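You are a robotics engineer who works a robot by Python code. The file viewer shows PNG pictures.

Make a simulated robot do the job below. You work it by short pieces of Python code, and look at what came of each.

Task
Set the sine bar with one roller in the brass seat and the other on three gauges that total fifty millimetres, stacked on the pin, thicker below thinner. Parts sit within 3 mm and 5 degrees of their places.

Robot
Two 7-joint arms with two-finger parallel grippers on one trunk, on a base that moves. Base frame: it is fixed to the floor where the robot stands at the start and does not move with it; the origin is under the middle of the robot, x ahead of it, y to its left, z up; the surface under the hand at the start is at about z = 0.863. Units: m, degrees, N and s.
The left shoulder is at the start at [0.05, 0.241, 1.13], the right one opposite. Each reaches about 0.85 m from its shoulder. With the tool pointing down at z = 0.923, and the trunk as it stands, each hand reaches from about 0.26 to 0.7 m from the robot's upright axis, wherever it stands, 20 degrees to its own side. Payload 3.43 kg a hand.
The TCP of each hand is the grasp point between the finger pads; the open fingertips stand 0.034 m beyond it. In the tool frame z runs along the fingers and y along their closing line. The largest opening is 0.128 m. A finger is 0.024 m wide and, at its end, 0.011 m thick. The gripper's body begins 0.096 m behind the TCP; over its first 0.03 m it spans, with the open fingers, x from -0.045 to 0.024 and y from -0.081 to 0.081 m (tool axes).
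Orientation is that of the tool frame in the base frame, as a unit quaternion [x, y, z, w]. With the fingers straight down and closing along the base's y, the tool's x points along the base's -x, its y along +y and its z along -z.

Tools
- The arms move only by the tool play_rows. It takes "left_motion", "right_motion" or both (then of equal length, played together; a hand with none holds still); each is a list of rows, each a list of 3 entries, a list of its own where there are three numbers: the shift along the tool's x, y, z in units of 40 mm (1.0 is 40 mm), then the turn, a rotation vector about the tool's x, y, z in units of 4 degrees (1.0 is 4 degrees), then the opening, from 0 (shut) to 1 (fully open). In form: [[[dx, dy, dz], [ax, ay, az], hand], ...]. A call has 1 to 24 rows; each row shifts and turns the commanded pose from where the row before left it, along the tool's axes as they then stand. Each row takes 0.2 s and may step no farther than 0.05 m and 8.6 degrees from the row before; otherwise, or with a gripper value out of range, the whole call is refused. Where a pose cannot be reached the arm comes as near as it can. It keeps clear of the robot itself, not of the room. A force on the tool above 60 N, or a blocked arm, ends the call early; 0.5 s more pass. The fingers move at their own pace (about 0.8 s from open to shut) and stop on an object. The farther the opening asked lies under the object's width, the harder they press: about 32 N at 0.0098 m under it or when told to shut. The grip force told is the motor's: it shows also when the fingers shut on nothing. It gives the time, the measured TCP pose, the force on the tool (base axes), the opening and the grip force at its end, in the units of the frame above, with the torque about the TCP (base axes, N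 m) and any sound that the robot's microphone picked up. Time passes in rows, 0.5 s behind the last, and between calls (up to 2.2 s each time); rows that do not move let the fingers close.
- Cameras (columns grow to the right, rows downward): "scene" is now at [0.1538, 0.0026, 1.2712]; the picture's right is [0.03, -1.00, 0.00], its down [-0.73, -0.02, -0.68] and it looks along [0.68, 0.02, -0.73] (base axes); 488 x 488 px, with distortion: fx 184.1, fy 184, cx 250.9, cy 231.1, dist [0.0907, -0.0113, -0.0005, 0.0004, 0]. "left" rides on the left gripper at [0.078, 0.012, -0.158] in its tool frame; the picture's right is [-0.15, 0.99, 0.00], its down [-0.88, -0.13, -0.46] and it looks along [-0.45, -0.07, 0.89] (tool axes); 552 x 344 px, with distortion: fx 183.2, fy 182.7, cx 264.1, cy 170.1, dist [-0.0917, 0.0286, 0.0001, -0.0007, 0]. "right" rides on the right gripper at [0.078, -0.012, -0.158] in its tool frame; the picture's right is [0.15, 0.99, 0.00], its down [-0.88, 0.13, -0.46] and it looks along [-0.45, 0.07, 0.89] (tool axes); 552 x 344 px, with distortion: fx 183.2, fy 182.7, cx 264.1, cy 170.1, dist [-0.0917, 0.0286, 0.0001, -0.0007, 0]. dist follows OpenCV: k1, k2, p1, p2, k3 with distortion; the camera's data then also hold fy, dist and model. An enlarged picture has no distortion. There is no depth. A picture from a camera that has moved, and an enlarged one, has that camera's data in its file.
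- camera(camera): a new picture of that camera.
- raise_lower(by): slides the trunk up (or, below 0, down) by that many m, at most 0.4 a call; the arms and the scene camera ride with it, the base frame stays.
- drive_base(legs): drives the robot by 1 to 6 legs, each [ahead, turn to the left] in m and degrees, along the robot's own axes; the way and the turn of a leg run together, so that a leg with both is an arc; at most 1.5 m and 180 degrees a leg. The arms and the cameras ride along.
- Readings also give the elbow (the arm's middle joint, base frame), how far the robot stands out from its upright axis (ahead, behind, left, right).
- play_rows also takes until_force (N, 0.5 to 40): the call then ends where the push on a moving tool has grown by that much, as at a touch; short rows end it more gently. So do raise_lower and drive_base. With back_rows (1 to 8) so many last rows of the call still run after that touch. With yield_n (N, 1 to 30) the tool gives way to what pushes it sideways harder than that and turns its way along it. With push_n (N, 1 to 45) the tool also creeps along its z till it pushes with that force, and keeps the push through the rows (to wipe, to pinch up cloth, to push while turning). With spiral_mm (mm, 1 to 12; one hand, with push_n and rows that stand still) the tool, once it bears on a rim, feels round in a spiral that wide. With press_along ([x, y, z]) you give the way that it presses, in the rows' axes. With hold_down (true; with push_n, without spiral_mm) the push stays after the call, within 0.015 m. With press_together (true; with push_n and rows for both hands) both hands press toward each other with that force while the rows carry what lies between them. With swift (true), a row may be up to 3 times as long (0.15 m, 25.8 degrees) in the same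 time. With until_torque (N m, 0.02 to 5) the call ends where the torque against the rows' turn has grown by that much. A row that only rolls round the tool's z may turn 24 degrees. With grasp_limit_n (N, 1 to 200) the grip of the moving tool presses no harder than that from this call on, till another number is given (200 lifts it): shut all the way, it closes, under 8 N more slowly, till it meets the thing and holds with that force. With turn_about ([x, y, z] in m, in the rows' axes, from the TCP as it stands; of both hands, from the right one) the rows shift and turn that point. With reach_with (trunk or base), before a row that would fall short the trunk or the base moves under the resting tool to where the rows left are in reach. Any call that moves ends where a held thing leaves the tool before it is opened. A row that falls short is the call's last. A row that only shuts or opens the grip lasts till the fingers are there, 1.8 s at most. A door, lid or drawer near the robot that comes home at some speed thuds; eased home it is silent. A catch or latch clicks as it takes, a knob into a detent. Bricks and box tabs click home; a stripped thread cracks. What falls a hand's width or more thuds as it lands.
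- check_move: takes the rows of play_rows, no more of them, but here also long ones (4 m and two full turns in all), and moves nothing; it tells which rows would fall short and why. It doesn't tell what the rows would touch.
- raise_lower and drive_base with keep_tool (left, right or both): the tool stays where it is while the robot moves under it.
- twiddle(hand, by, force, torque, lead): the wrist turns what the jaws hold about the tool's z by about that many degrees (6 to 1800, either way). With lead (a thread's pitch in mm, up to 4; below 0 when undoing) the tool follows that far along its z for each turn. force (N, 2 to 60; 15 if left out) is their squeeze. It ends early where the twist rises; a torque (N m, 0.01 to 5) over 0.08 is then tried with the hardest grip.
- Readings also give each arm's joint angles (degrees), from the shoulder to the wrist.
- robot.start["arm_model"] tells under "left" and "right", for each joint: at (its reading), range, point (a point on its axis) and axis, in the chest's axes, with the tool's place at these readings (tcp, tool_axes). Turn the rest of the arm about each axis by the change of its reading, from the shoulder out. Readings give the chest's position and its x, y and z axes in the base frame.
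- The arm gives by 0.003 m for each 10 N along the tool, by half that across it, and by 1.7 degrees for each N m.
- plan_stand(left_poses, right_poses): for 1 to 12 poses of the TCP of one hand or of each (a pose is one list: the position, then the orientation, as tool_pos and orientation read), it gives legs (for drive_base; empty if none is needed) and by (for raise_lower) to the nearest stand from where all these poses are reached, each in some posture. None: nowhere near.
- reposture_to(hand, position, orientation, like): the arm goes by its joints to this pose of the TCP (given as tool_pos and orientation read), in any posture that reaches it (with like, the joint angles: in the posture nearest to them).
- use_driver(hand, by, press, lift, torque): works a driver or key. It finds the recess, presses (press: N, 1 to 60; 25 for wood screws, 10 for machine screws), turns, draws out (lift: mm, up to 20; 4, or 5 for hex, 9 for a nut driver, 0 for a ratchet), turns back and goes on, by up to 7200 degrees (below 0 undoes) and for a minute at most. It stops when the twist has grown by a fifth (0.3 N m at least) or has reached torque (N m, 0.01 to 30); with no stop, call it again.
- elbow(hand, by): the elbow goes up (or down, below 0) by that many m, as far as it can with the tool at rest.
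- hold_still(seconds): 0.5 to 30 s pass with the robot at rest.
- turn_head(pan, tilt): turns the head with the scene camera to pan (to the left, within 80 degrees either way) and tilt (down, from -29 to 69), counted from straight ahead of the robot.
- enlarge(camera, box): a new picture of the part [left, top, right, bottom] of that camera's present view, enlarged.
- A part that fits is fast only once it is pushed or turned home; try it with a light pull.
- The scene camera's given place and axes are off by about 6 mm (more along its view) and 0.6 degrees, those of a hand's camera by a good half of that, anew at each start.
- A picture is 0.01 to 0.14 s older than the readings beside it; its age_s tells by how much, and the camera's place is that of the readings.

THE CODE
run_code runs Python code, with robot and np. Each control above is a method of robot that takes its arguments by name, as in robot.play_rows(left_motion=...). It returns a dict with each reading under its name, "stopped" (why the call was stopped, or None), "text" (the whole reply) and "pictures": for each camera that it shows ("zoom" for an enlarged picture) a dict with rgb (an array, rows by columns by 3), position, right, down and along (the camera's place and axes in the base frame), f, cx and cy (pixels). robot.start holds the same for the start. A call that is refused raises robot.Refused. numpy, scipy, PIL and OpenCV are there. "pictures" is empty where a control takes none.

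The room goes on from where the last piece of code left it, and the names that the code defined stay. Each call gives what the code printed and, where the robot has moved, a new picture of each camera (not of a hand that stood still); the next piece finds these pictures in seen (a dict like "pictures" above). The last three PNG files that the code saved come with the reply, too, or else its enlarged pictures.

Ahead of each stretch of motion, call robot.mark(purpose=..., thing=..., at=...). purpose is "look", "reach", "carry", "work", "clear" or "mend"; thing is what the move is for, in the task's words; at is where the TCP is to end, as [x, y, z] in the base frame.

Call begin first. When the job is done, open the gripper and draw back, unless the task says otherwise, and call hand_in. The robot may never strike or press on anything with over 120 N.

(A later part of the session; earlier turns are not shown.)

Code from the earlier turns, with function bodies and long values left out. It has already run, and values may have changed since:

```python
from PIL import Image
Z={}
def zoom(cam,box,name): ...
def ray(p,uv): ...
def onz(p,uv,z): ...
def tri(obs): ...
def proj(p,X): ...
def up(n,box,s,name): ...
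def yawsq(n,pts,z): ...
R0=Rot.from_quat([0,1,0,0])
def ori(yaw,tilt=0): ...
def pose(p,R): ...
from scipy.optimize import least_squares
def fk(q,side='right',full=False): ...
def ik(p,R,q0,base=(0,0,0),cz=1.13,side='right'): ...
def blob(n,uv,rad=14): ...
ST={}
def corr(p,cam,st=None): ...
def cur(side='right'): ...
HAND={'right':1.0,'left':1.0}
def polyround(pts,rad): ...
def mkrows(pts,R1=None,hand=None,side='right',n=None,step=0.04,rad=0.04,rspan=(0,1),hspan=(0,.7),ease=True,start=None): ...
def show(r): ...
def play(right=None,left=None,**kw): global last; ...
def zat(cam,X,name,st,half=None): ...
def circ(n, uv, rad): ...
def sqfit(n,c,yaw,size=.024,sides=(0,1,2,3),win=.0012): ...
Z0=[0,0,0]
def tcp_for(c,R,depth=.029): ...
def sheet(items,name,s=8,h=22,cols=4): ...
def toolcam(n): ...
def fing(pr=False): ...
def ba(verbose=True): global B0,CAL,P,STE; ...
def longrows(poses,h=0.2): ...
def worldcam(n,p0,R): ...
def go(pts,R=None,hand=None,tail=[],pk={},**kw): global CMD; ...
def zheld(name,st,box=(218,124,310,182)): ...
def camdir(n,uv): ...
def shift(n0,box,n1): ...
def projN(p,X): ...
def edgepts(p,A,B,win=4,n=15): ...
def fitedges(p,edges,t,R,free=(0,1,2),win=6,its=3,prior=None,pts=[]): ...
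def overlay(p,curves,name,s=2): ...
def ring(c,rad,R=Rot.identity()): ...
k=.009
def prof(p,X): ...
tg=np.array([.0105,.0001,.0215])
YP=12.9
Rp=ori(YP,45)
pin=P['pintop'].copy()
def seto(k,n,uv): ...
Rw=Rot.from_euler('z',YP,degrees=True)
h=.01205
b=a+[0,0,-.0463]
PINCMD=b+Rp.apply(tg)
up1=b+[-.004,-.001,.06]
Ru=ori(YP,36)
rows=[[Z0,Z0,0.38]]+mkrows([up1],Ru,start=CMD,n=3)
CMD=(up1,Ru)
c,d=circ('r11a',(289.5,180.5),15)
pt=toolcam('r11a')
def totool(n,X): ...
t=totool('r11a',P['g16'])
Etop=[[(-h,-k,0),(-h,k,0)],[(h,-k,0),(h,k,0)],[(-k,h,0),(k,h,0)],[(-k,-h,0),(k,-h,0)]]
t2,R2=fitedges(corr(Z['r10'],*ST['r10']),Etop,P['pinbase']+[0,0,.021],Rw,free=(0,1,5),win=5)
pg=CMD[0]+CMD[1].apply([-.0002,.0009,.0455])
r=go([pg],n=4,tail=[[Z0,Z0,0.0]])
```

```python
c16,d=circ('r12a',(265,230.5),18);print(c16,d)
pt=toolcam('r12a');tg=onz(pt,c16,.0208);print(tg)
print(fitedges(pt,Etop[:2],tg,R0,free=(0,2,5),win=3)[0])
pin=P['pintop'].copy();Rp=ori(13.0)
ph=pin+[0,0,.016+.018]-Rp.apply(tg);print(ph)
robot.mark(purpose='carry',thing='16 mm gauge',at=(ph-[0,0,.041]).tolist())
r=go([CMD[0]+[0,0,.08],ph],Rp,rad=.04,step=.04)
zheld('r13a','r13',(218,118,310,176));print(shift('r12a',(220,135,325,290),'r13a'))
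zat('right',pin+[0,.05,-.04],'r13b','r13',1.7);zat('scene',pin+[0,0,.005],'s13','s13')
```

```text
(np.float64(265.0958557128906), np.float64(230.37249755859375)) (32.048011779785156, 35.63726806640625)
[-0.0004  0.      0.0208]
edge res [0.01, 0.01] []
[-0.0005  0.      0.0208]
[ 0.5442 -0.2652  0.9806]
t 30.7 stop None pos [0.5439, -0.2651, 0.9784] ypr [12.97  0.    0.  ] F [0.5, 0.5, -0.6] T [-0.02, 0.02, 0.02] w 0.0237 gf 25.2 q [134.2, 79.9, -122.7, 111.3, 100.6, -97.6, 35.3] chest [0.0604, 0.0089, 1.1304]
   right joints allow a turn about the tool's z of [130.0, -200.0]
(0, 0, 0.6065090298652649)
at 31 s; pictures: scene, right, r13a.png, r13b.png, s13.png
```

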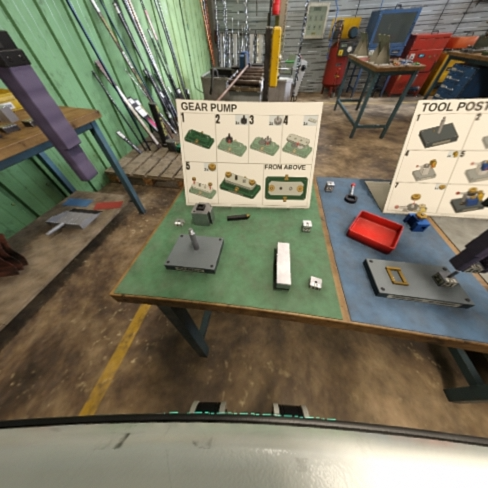

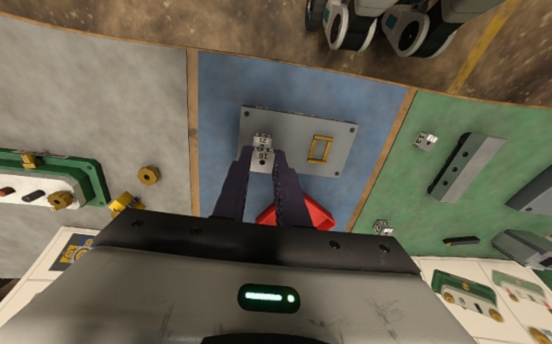

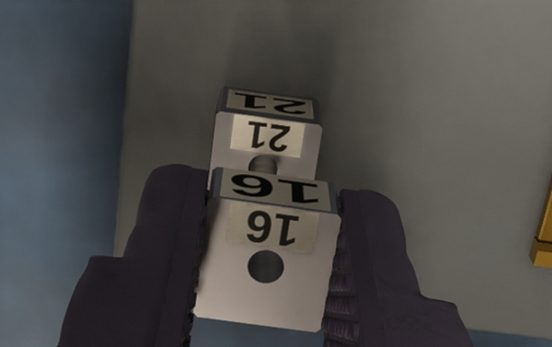

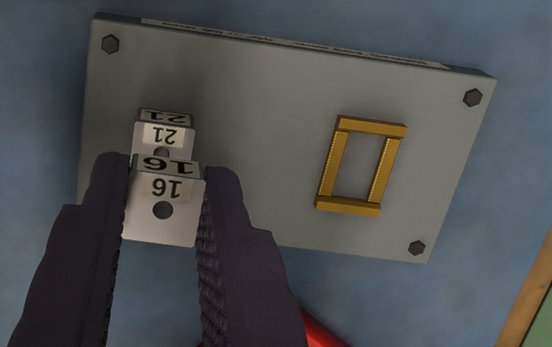

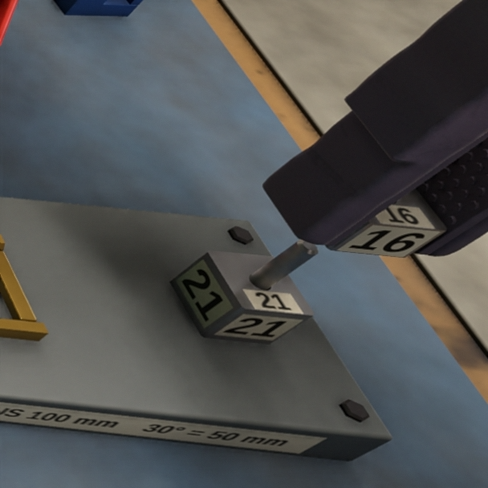

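```python
def reloff(rn,sn,tg,th,low,thlow,Rtool):
    pt=toolcam(rn);ps=corr(Z[sn],'scene')
    El=[[(-h,-k,-thlow),(-h,k,-thlow)],[(-k,h,0),(k,h,0)],[(-k,-h,0),(-.002,-h,0)],[(-h,-k,0),(-h,k,0)],[(h,0,0),(h,k,0)]]
    if thlow!=.021:El=El[1:]
    lw,_=fitedges(ps,El,low,Rw,free=(0,1),win=3);print('low in scene',lw)
    Eh=[[(-h,-k,-th),(-h,k,-th)],[(-h,-k,0),(-h,k*.6,0)],[(-k,-h,0),(-.003,-h,0)]]
    Et=[[(-h,-k,0),(-h,k,0)],[(-k,h,0),(-.003,h,0)],[(-k,-h,0),(-.003,-h,0)]]
    D=cur()[0]+Rtool.apply(tg)-low
    def segs(D): return [(ps,lw+D+Rw.apply(e)) for e in Eh]+[(pt,tg+Rtool.inv().apply(-D+Rw.apply(e))) for e in Et]
    for it in range(3):
        E=[edgepts(p,*e,win=3 if it==0 else 1.5) for p,e in segs(D)]
        def f(D):
            res=[]
            for (p,e),q in zip(segs(D),E):
                a,b=projN(p,e);d=(b-a)/np.linalg.norm(b-a);res+=list((q-a)@[-d[1],d[0]])
            return np.array(res)
        s=least_squares(f,D,loss='soft_l1',f_scale=.4,x_scale=.001);D=s.x
    print('res',np.median(s.fun.reshape(-1,15),1),'D mm',D*1000)
    overlay(ps,[e for p,e in segs(D)[:3]]+[lw+Rw.apply(e) for e in El],'u1',3);overlay(pt,[e for p,e in segs(D)[3:]]+[ring(tg-Rtool.inv().apply(D),.0033)],'u2',3)
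    return D
D=reloff('r13a','s13',tg,.016,P['pinbase']+[0,0,.021],.021,Rp)
```

```text
edge res [2.33, -0.11, 0.09, -0.17, -0.56] []
low in scene [ 0.545  -0.265   0.9027]
res [-1.1135  0.0868  0.1044 -0.1672  0.0183  0.0166] D mm [-1.3393  0.7374 55.8033]
at 31 s; pictures: u1.png, u2.png
```

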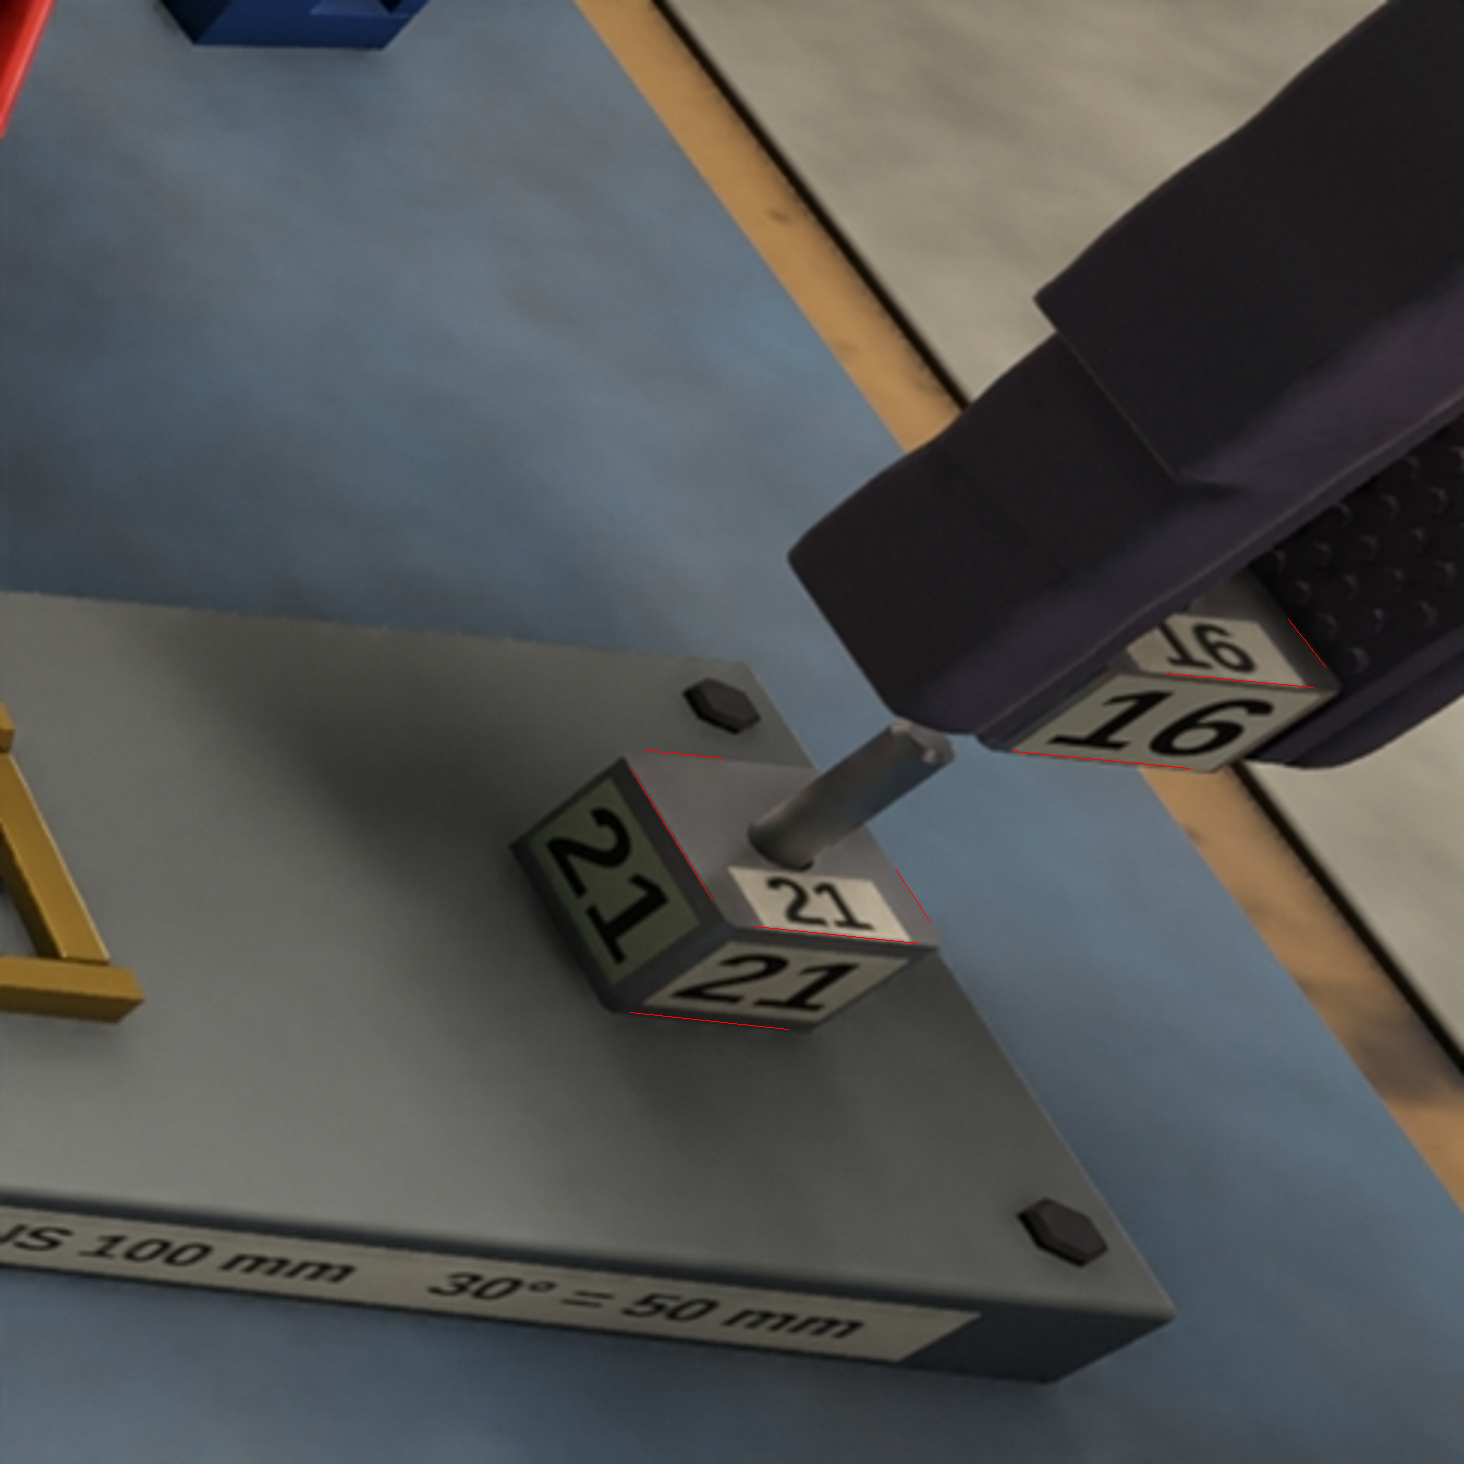

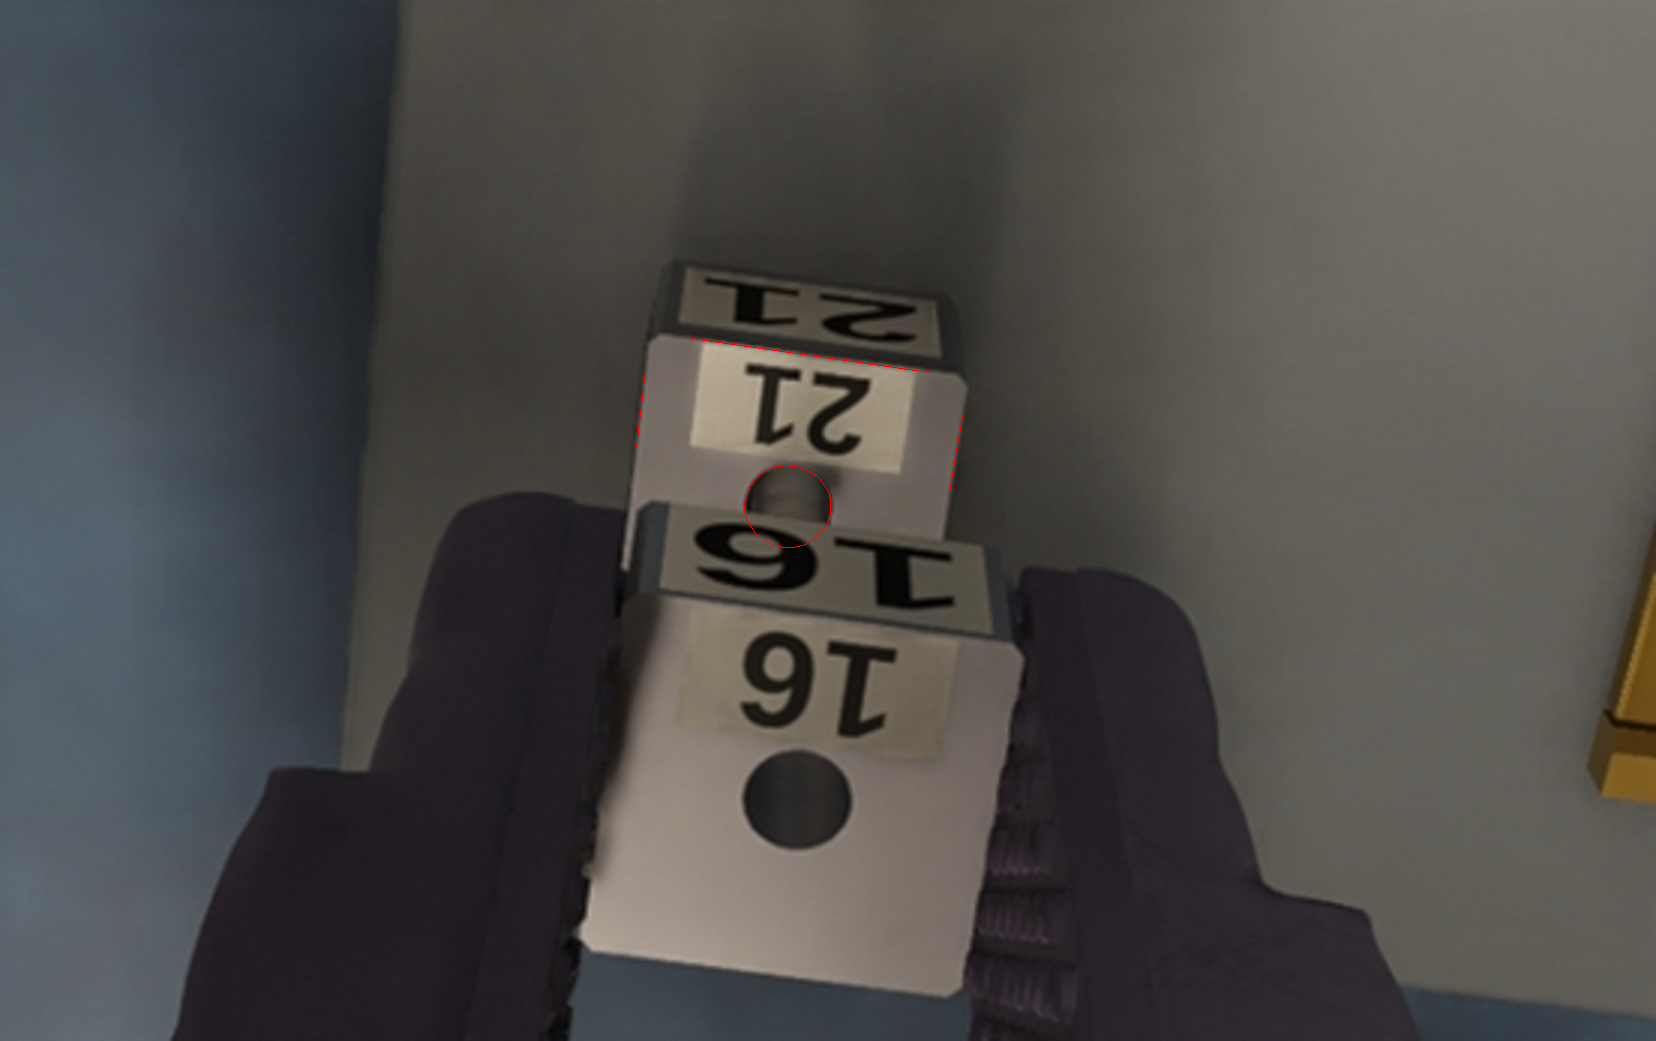

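```python
a=CMD[0]+[.0011,-.0005,-.008]
b=a+[0,0,-.0322]
r=go([a,b],rad=.002,n=5,ease=False,pk=dict(until_force=5))
print(b)
zheld('r14a','r14',(218,118,310,176));print(shift('r13a',(215,175,330,325),'r14a'));zat('scene',pin+[0,0,-.015],'s14','s14')
```

```text
t 32.6 stop None pos [0.5451, -0.2653, 0.9394] ypr [12.86  0.    0.  ] F [0.4, -0.3, 1.3] T [-0.01, 0.04, 0.02] w 0.0237 gf 25.5 q [129.3, 81.1, -124.3, 112.6, 97.0, -92.1, 35.2] chest [0.0603, 0.0089, 1.1304]
   right joints allow a turn about the tool's z of [130.0, -200.0]
[ 0.5453 -0.2657  0.9404]
(0, 0, 0.9184063673019409)
at 33 s; pictures: scene, right, r14a.png, s14.png
```

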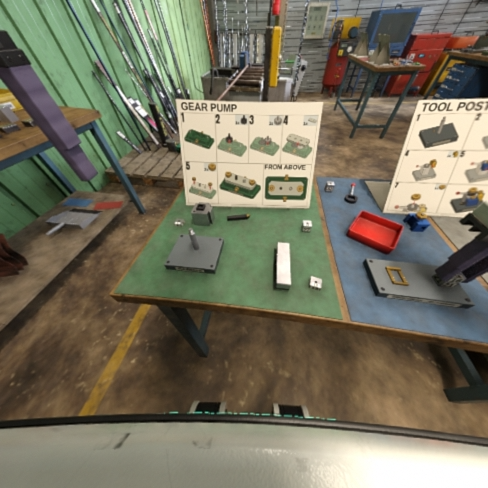

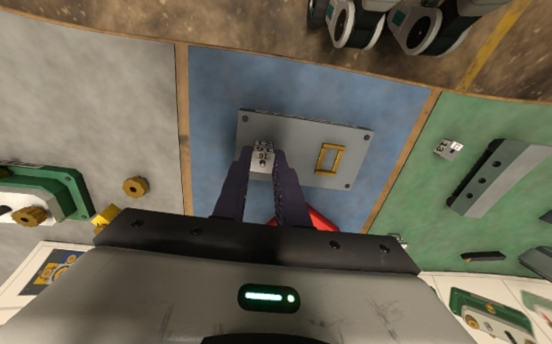

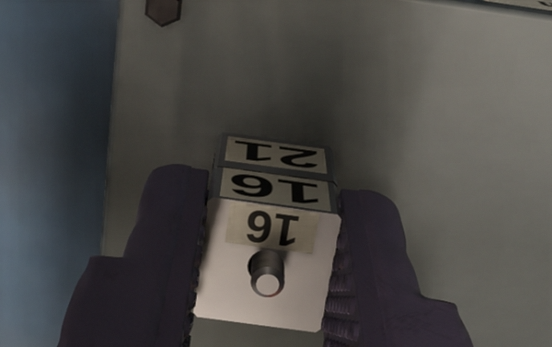

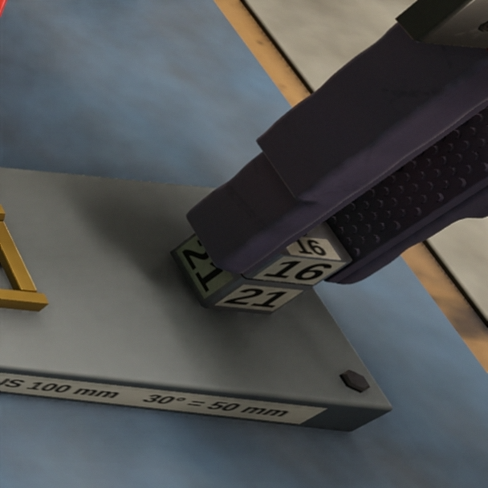

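```python
PINCMD=b+Rp.apply(tg);print(PINCMD)
up1=b+[0,0,.036]
robot.mark(purpose='clear',thing='16 mm gauge',at=up1.tolist())
HAND['right']=0.36
r=play([[Z0,Z0,0.36]]+mkrows([up1],start=CMD,n=2));CMD=(up1,Rp)
zat('right',pin+[0,0,-.015],'r15','r15')
if r['stopped'] is None:
    g=P['g13'];robot.mark(purpose='reach',thing='13 mm gauge',at=[g[0],g[1],.899])
    r=go([[g[0]+.02,g[1]-.055,.976],[g[0],g[1],.94]],ori(1.1),rad=.05,step=.045,rspan=(0,.9))
    zat('right',g,'r16a','r16');zat('right',(P['barNL']+P['barFR'])/2+[0,0,-.01],'r16b','r16',2)
```

```text
[ 0.5457 -0.2655  0.9196]
t 34.1 stop None pos [0.5453, -0.2661, 0.9769] ypr [12.97 -0.11 -0.01] F [0.0, -0.5, -0.2] T [-0.02, 0.04, 0.01] w 0.0465 gf 0.1 q [131.8, 80.2, -120.6, 111.3, 100.0, -97.5, 35.2] chest [0.0604, 0.0089, 1.1304]
   right joints allow a turn about the tool's z of [130.0, -200.0]
t 36.3 stop None pos [0.4521, -0.0174, 0.9391] ypr [ 1.26  0.23 -0.23] F [0.2, 0.0, 0.1] T [0.0, -0.02, 0.04] w 0.0465 gf 0.1 q [122.1, 38.5, -116.6, 121.6, 109.1, -73.3, 91.3] chest [0.0592, 0.0088, 1.1293]
   right joints allow a turn about the tool's z of [90.0, -260.0]
at 36 s; pictures: scene, right, r15.png, r16a.png, r16b.png
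```

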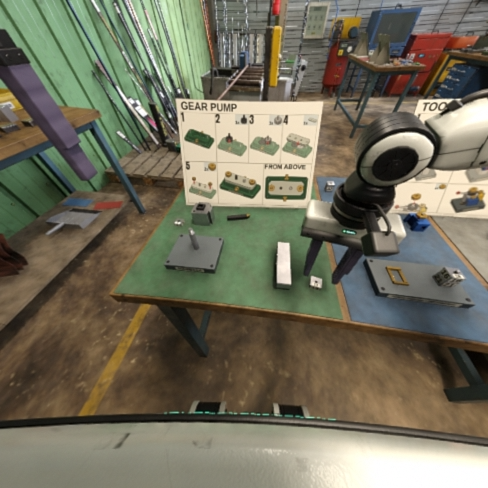

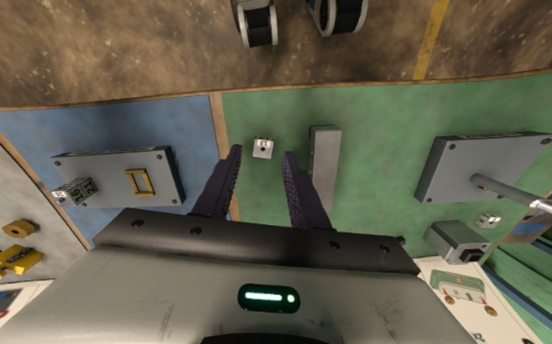

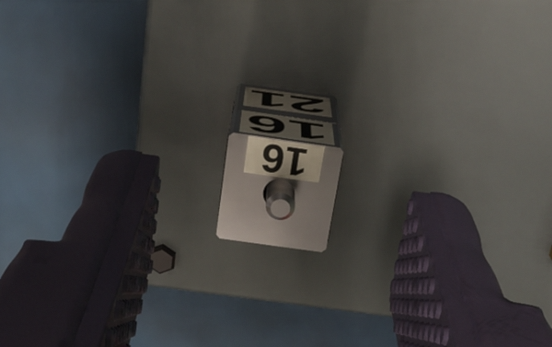

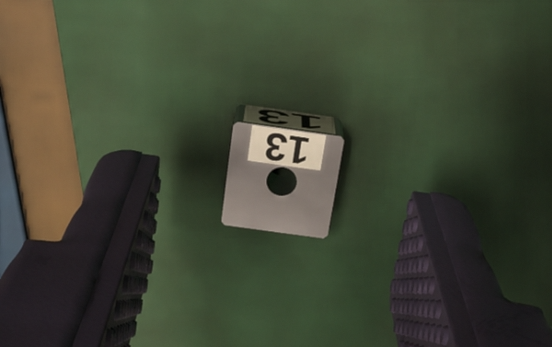

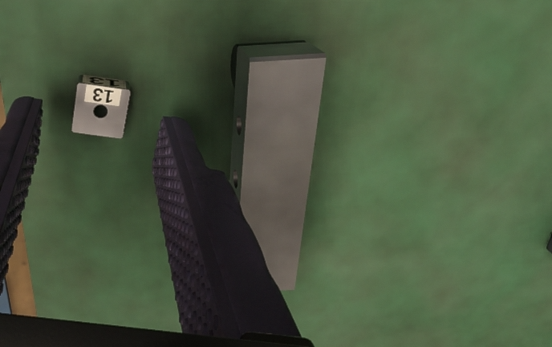

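```python
c,d=circ('r16a',(281.5,181),15);print(c,d);seto('g13','r16a',c)
ba(False);print(P['g13'],STE['r16'])
t=totool('r16a',P['g13']);print(t)
t2,R2=fitedges(toolcam('r16a'),Etop,t,R0,free=(0,1,2,5),win=3);dy=np.degrees((R0.inv()*R2).as_rotvec())[2];print(t2,dy)
tm=(t+t2)/2
assert np.abs(tm[:2]).max()<.003 and abs(dy)<1.5 and abs(tm[2]-.064)<.003
pg=CMD[0]+CMD[1].apply([tm[0],tm[1],tm[2]+.013-.034-.0022]);print(pg)
r=go([pg],ori(1.1+dy),n=4,tail=[[Z0,Z0,0.0]])
zheld('r17a','r17');zat('right',(P['barNL']+P['barFR'])/2+[-.02,0,-.01],'r17b','r17',1.6)
```

```text
(np.float64(281.2460021972656), np.float64(181.0827178955078)) (27.423797607421875, 29.361539840698242)
[ 0.4514 -0.0172  0.8754] [-0.0007 -0.0008 -0.0001  0.001  -0.0009 -0.0001]
[-0.0011  0.0006  0.0641]
edge res [0.1, -0.01, -0.1, -0.0] []
[-0.0013  0.0007  0.0645] 0.07266120526302039
[ 0.4524 -0.0167  0.8989]
t 38.5 stop None pos [0.4528, -0.0159, 0.8982] ypr [ 1.26  0.12 -0.11] F [-0.4, 0.4, 0.3] T [0.02, -0.04, 0.0] w 0.0238 gf 25.0 q [117.2, 37.6, -119.3, 122.0, 102.8, -69.1, 93.4] chest [0.0592, 0.0088, 1.1293]
   right joints allow a turn about the tool's z of [90.0, -260.0]
at 39 s; pictures: scene, right, r17a.png, r17b.png
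```

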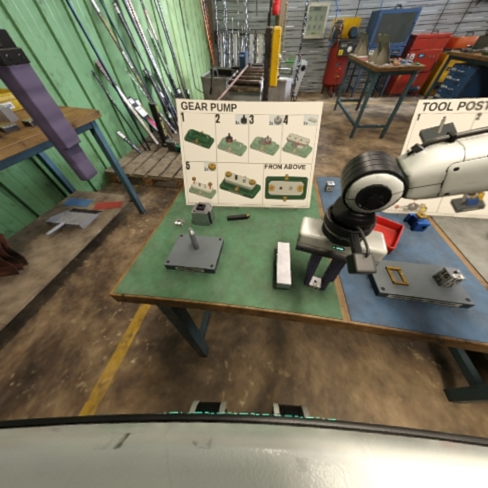

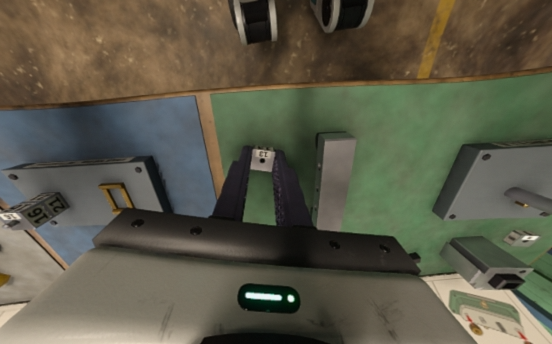

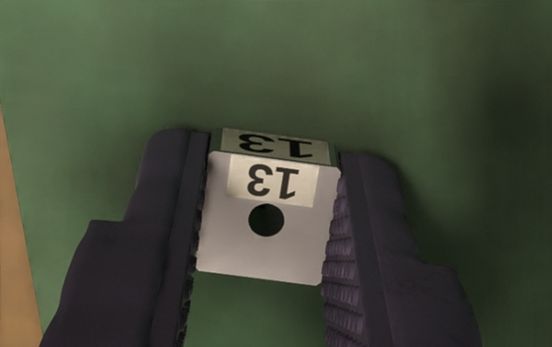

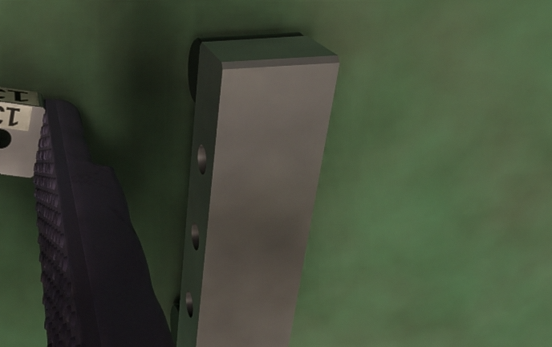

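```python
c13,d=circ('r17a',(266,219.5),18);print(c13,d)
pt=toolcam('r17a');tg=onz(pt,c13,.0232);print(tg)
print(fitedges(pt,Etop[:2],tg,R0,free=(0,2,5),win=3)[0])
Rp=ori(13.0)
ph=np.array([PINCMD[0]-.0001,PINCMD[1]+.0002,PINCMD[2]+.013+.018])-Rp.apply(tg);print(ph)
robot.mark(purpose='carry',thing='13 mm gauge',at=(ph-[0,0,.018]).tolist())
r=go([CMD[0]+[0,0,.075],ph],Rp,rad=.035,step=.04)
zheld('r18a','r18',(218,118,310,176));print(shift('r17a',(220,135,325,270),'r18a'))
zat('scene',pin+[0,0,.005],'s18','s18')
D=reloff('r18a','s18',tg,.013,P['pinbase']+[0,0,.037],.016,Rp)
```

```text
(np.float64(265.9016418457031), np.float64(219.7227783203125)) (31.748414993286133, 35.00101852416992)
[0.0006 0.     0.0232]
edge res [0.01, -0.01] []
[0.0009 0.     0.0224]
[ 0.5462 -0.2652  0.9738]
t 41.2 stop None pos [0.5469, -0.2655, 0.9724] ypr [12.86  0.09  0.24] F [0.3, -0.8, 0.5] T [0.0, 0.03, -0.01] w 0.0238 gf 25.4 q [127.9, 80.5, -117.2, 111.1, 99.5, -97.4, 35.1] chest [0.0594, 0.0096, 1.1307]
   right joints allow a turn about the tool's z of [130.0, -200.0]
(0, 0, 0.8163270950317383)
edge res [0.2, -0.1, 0.09, -0.41] []
low in scene [ 0.5452 -0.2649  0.9189]
res [-0.4292  0.2764  0.045  -0.0962 -0.4846  0.5996] D mm [ 1.1629 -0.6561 30.1201]
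at 41 s; pictures: scene, right, s18.png, u1.png, u2.png
```

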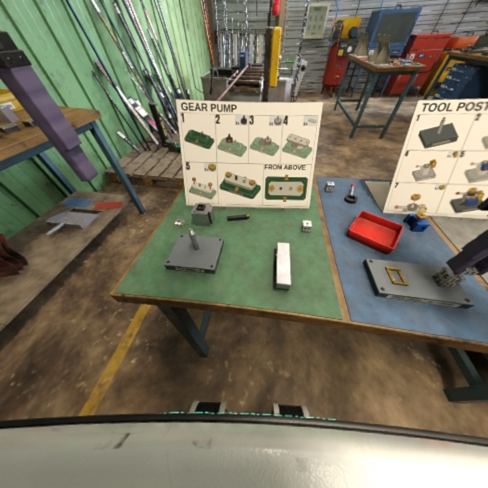

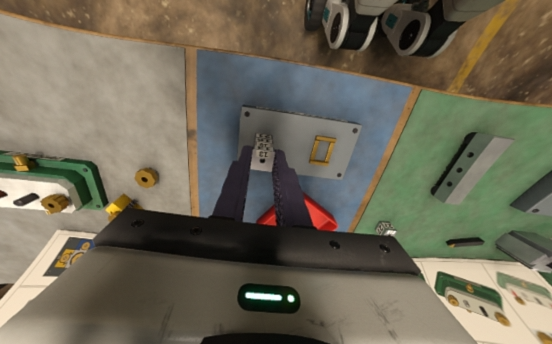

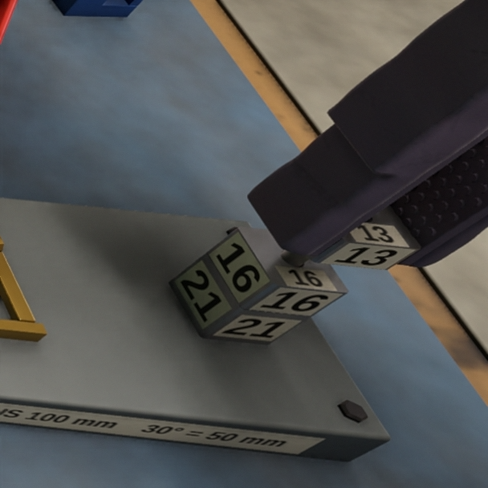

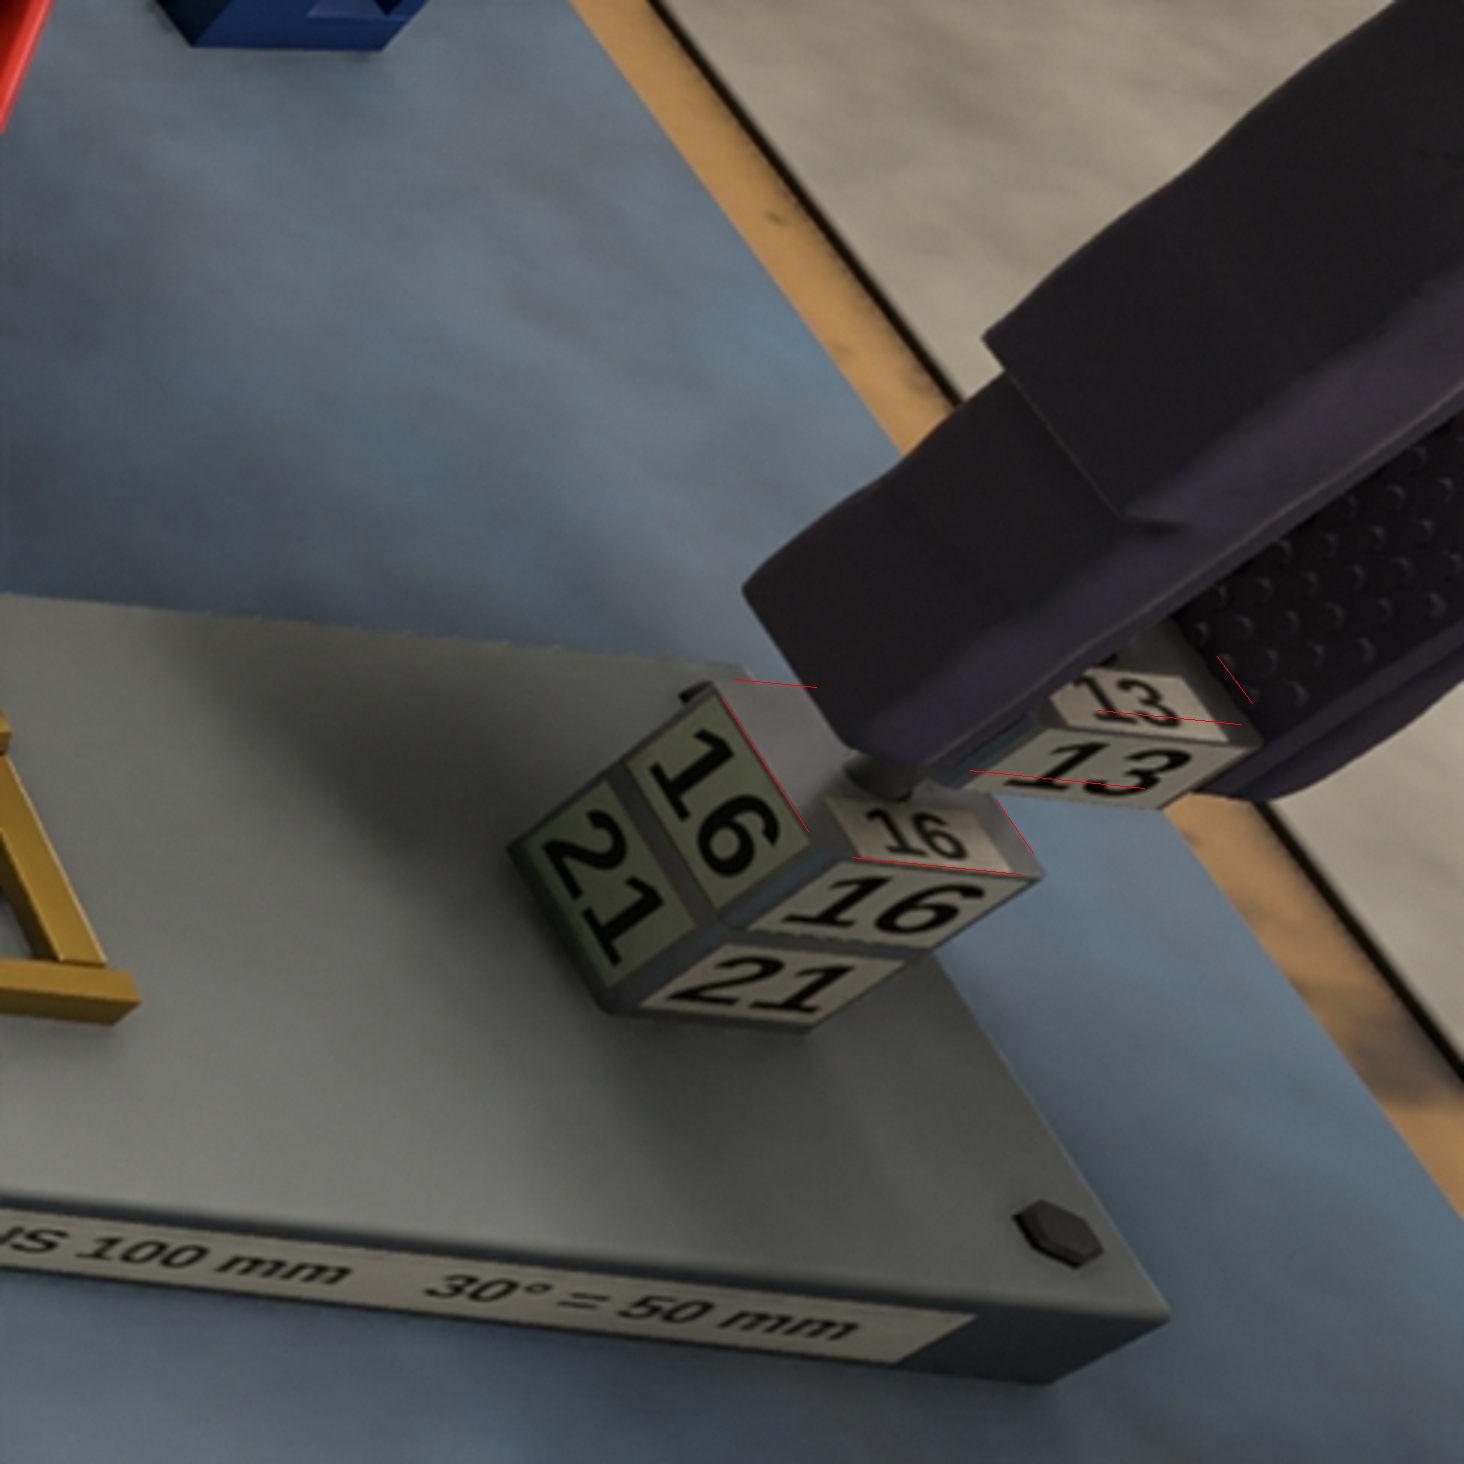

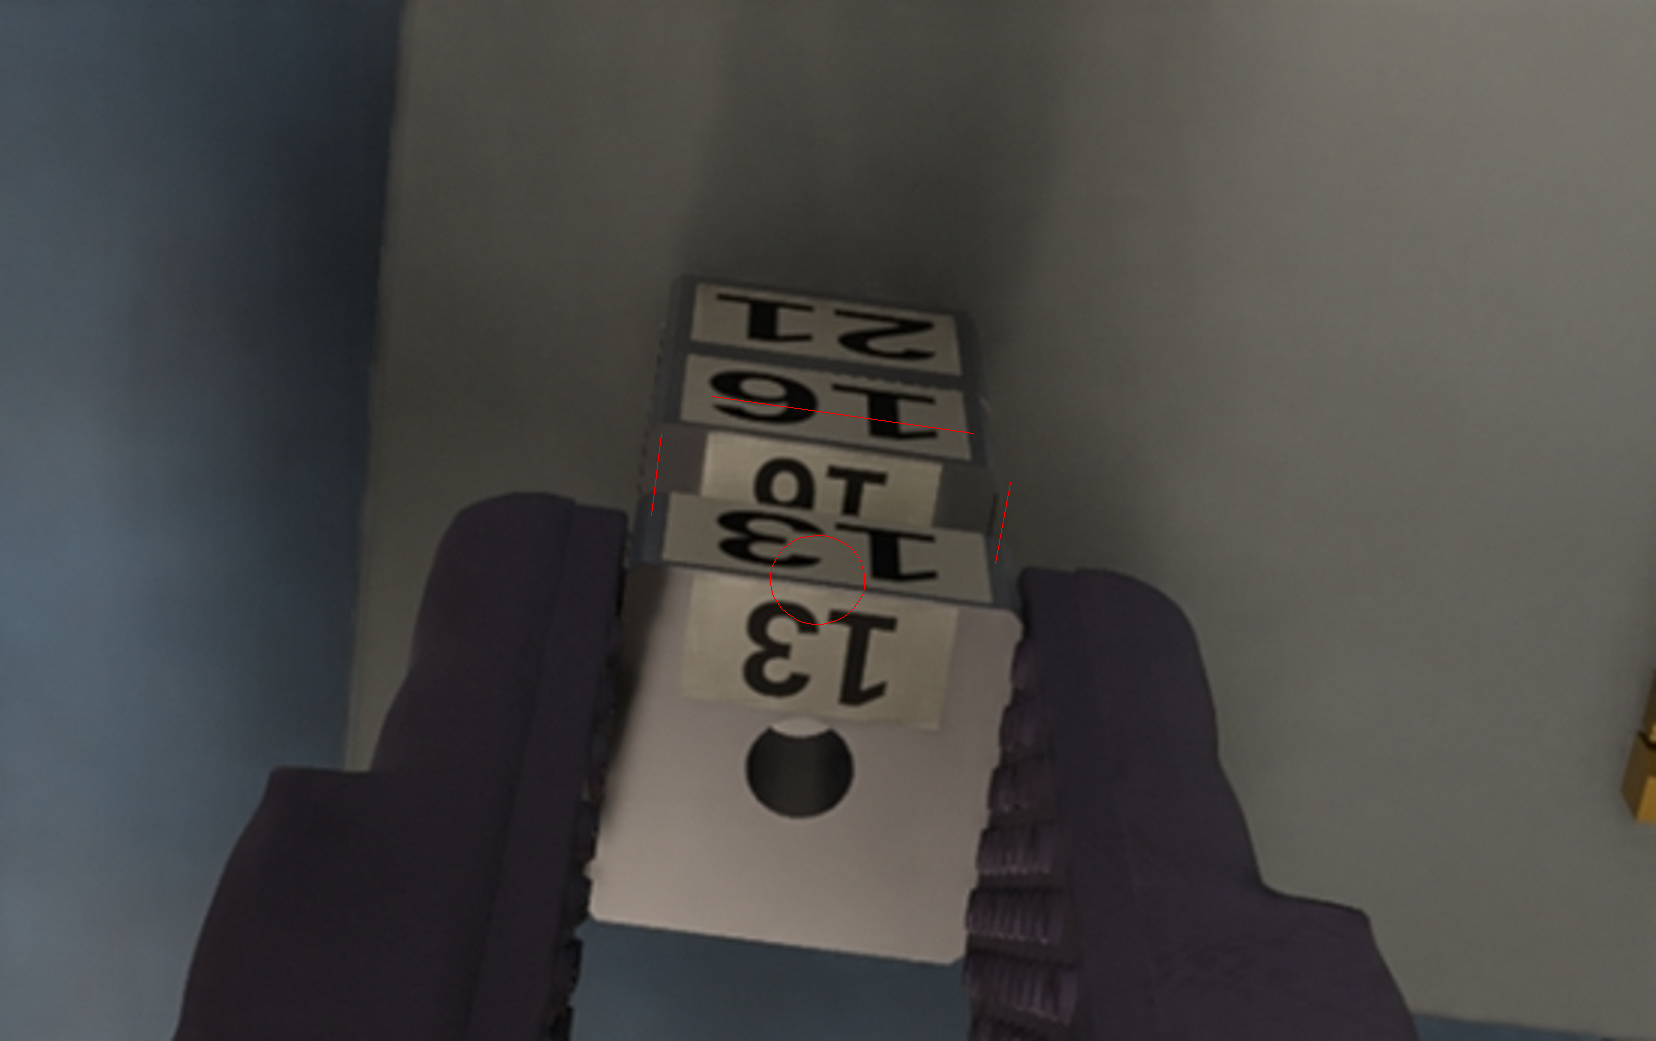

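```python
_cur=cur
low=P['pinbase']+[0,0,.037]
cur=lambda side='right':(low+[-.0007,0,.030]-Rp.apply(tg),Rp)
D=reloff('r18a','s18',tg,.013,low,.016,Rp)
cur=_cur
# 16 gauge against the pin, from the earlier picture
p15=corr(Z['r15'],'right');t16,_=fitedges(p15,Etop,low,Rw,free=(0,1),win=6);print((onz(p15,(280,208.5),P['pintop'][2]+.001)-t16)*1000)
```

```text
edge res [0.2, -0.1, 0.09, -0.41] []
low in scene [ 0.5452 -0.2649  0.9189]
res [ 0.3223 -0.6788 -0.081   0.1665 -1.4788  0.6163] D mm [-0.006   0.11   29.2679]
edge res [-0.02, -0.02, -0.1, 0.0] []
[-0.0061  0.4625  8.0321]
at 41 s; pictures: u1.png, u2.png
```

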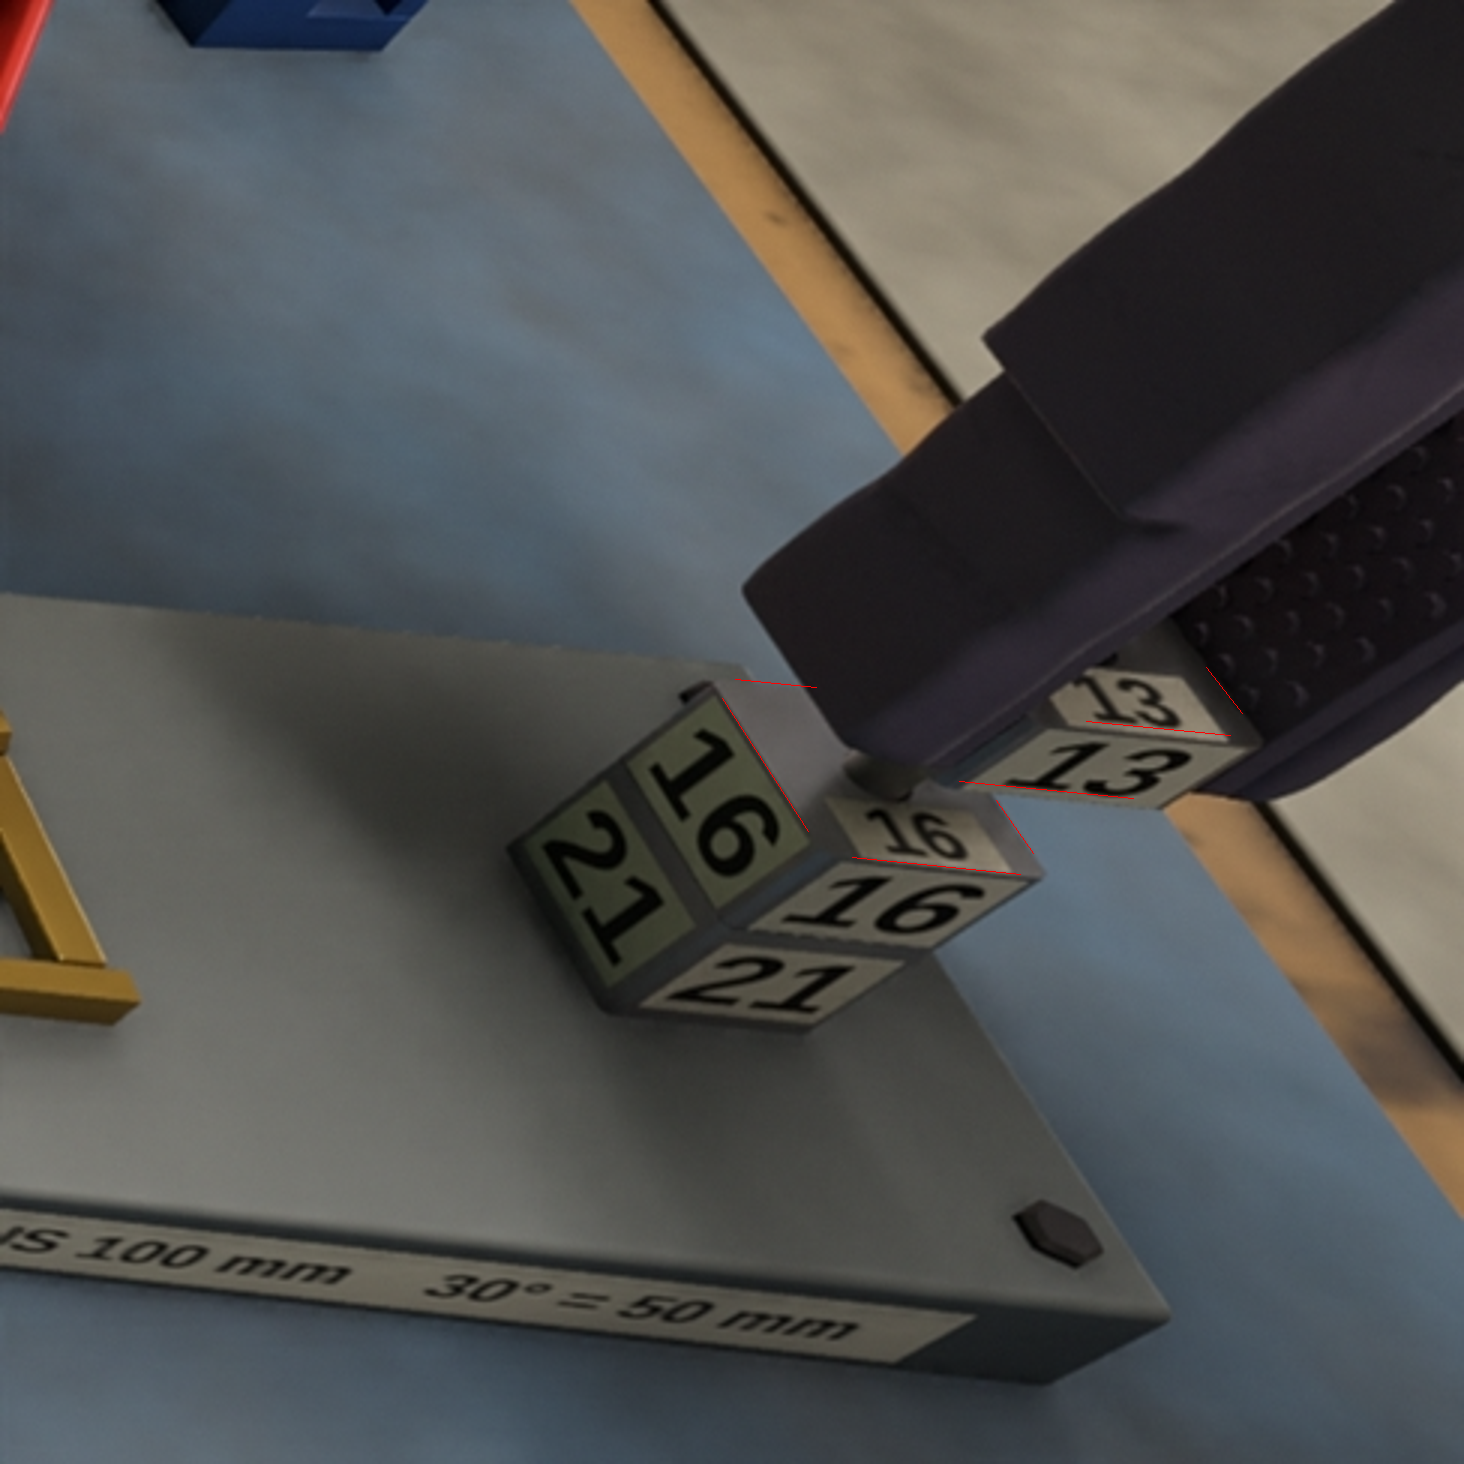

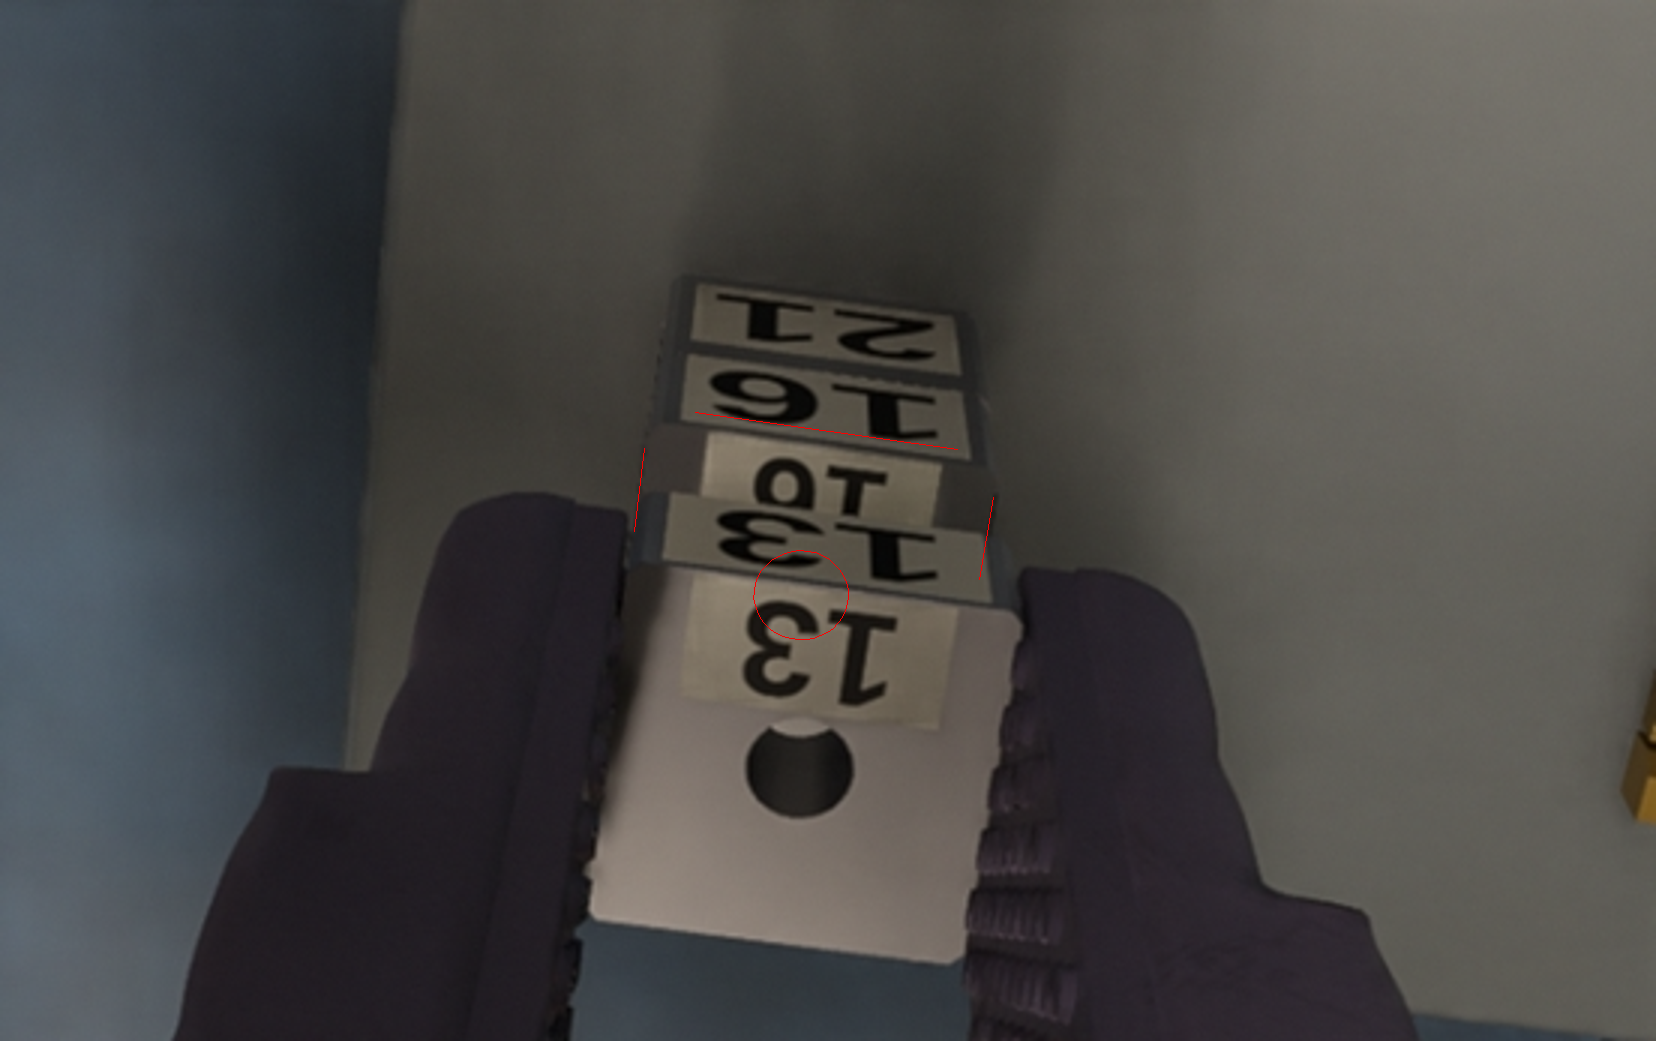

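```python
cur=lambda side='right':(low+[-.0015,-.0005,.0297]-Rp.apply(tg),Rp)
D=reloff('r18a','s18',tg,.013,low,.016,Rp)
cur=_cur
a=Image.open('u1.png').crop((800,550,1350,950));b_=Image.open('u2.png').crop((560,350,1110,750));o=Image.new('RGB',(1100,400));o.paste(a,(0,0));o.paste(b_,(550,0));o.save('u1.png')
import os;os.remove('u2.png')
```

```text
edge res [0.2, -0.1, 0.09, -0.41] []
low in scene [ 0.5452 -0.2649  0.9189]
res [-0.1719  0.6289  0.0098  0.1607 -1.0697  0.8262] D mm [-1.0326 -0.2288 29.2573]
at 41 s; pictures: u1.png
```

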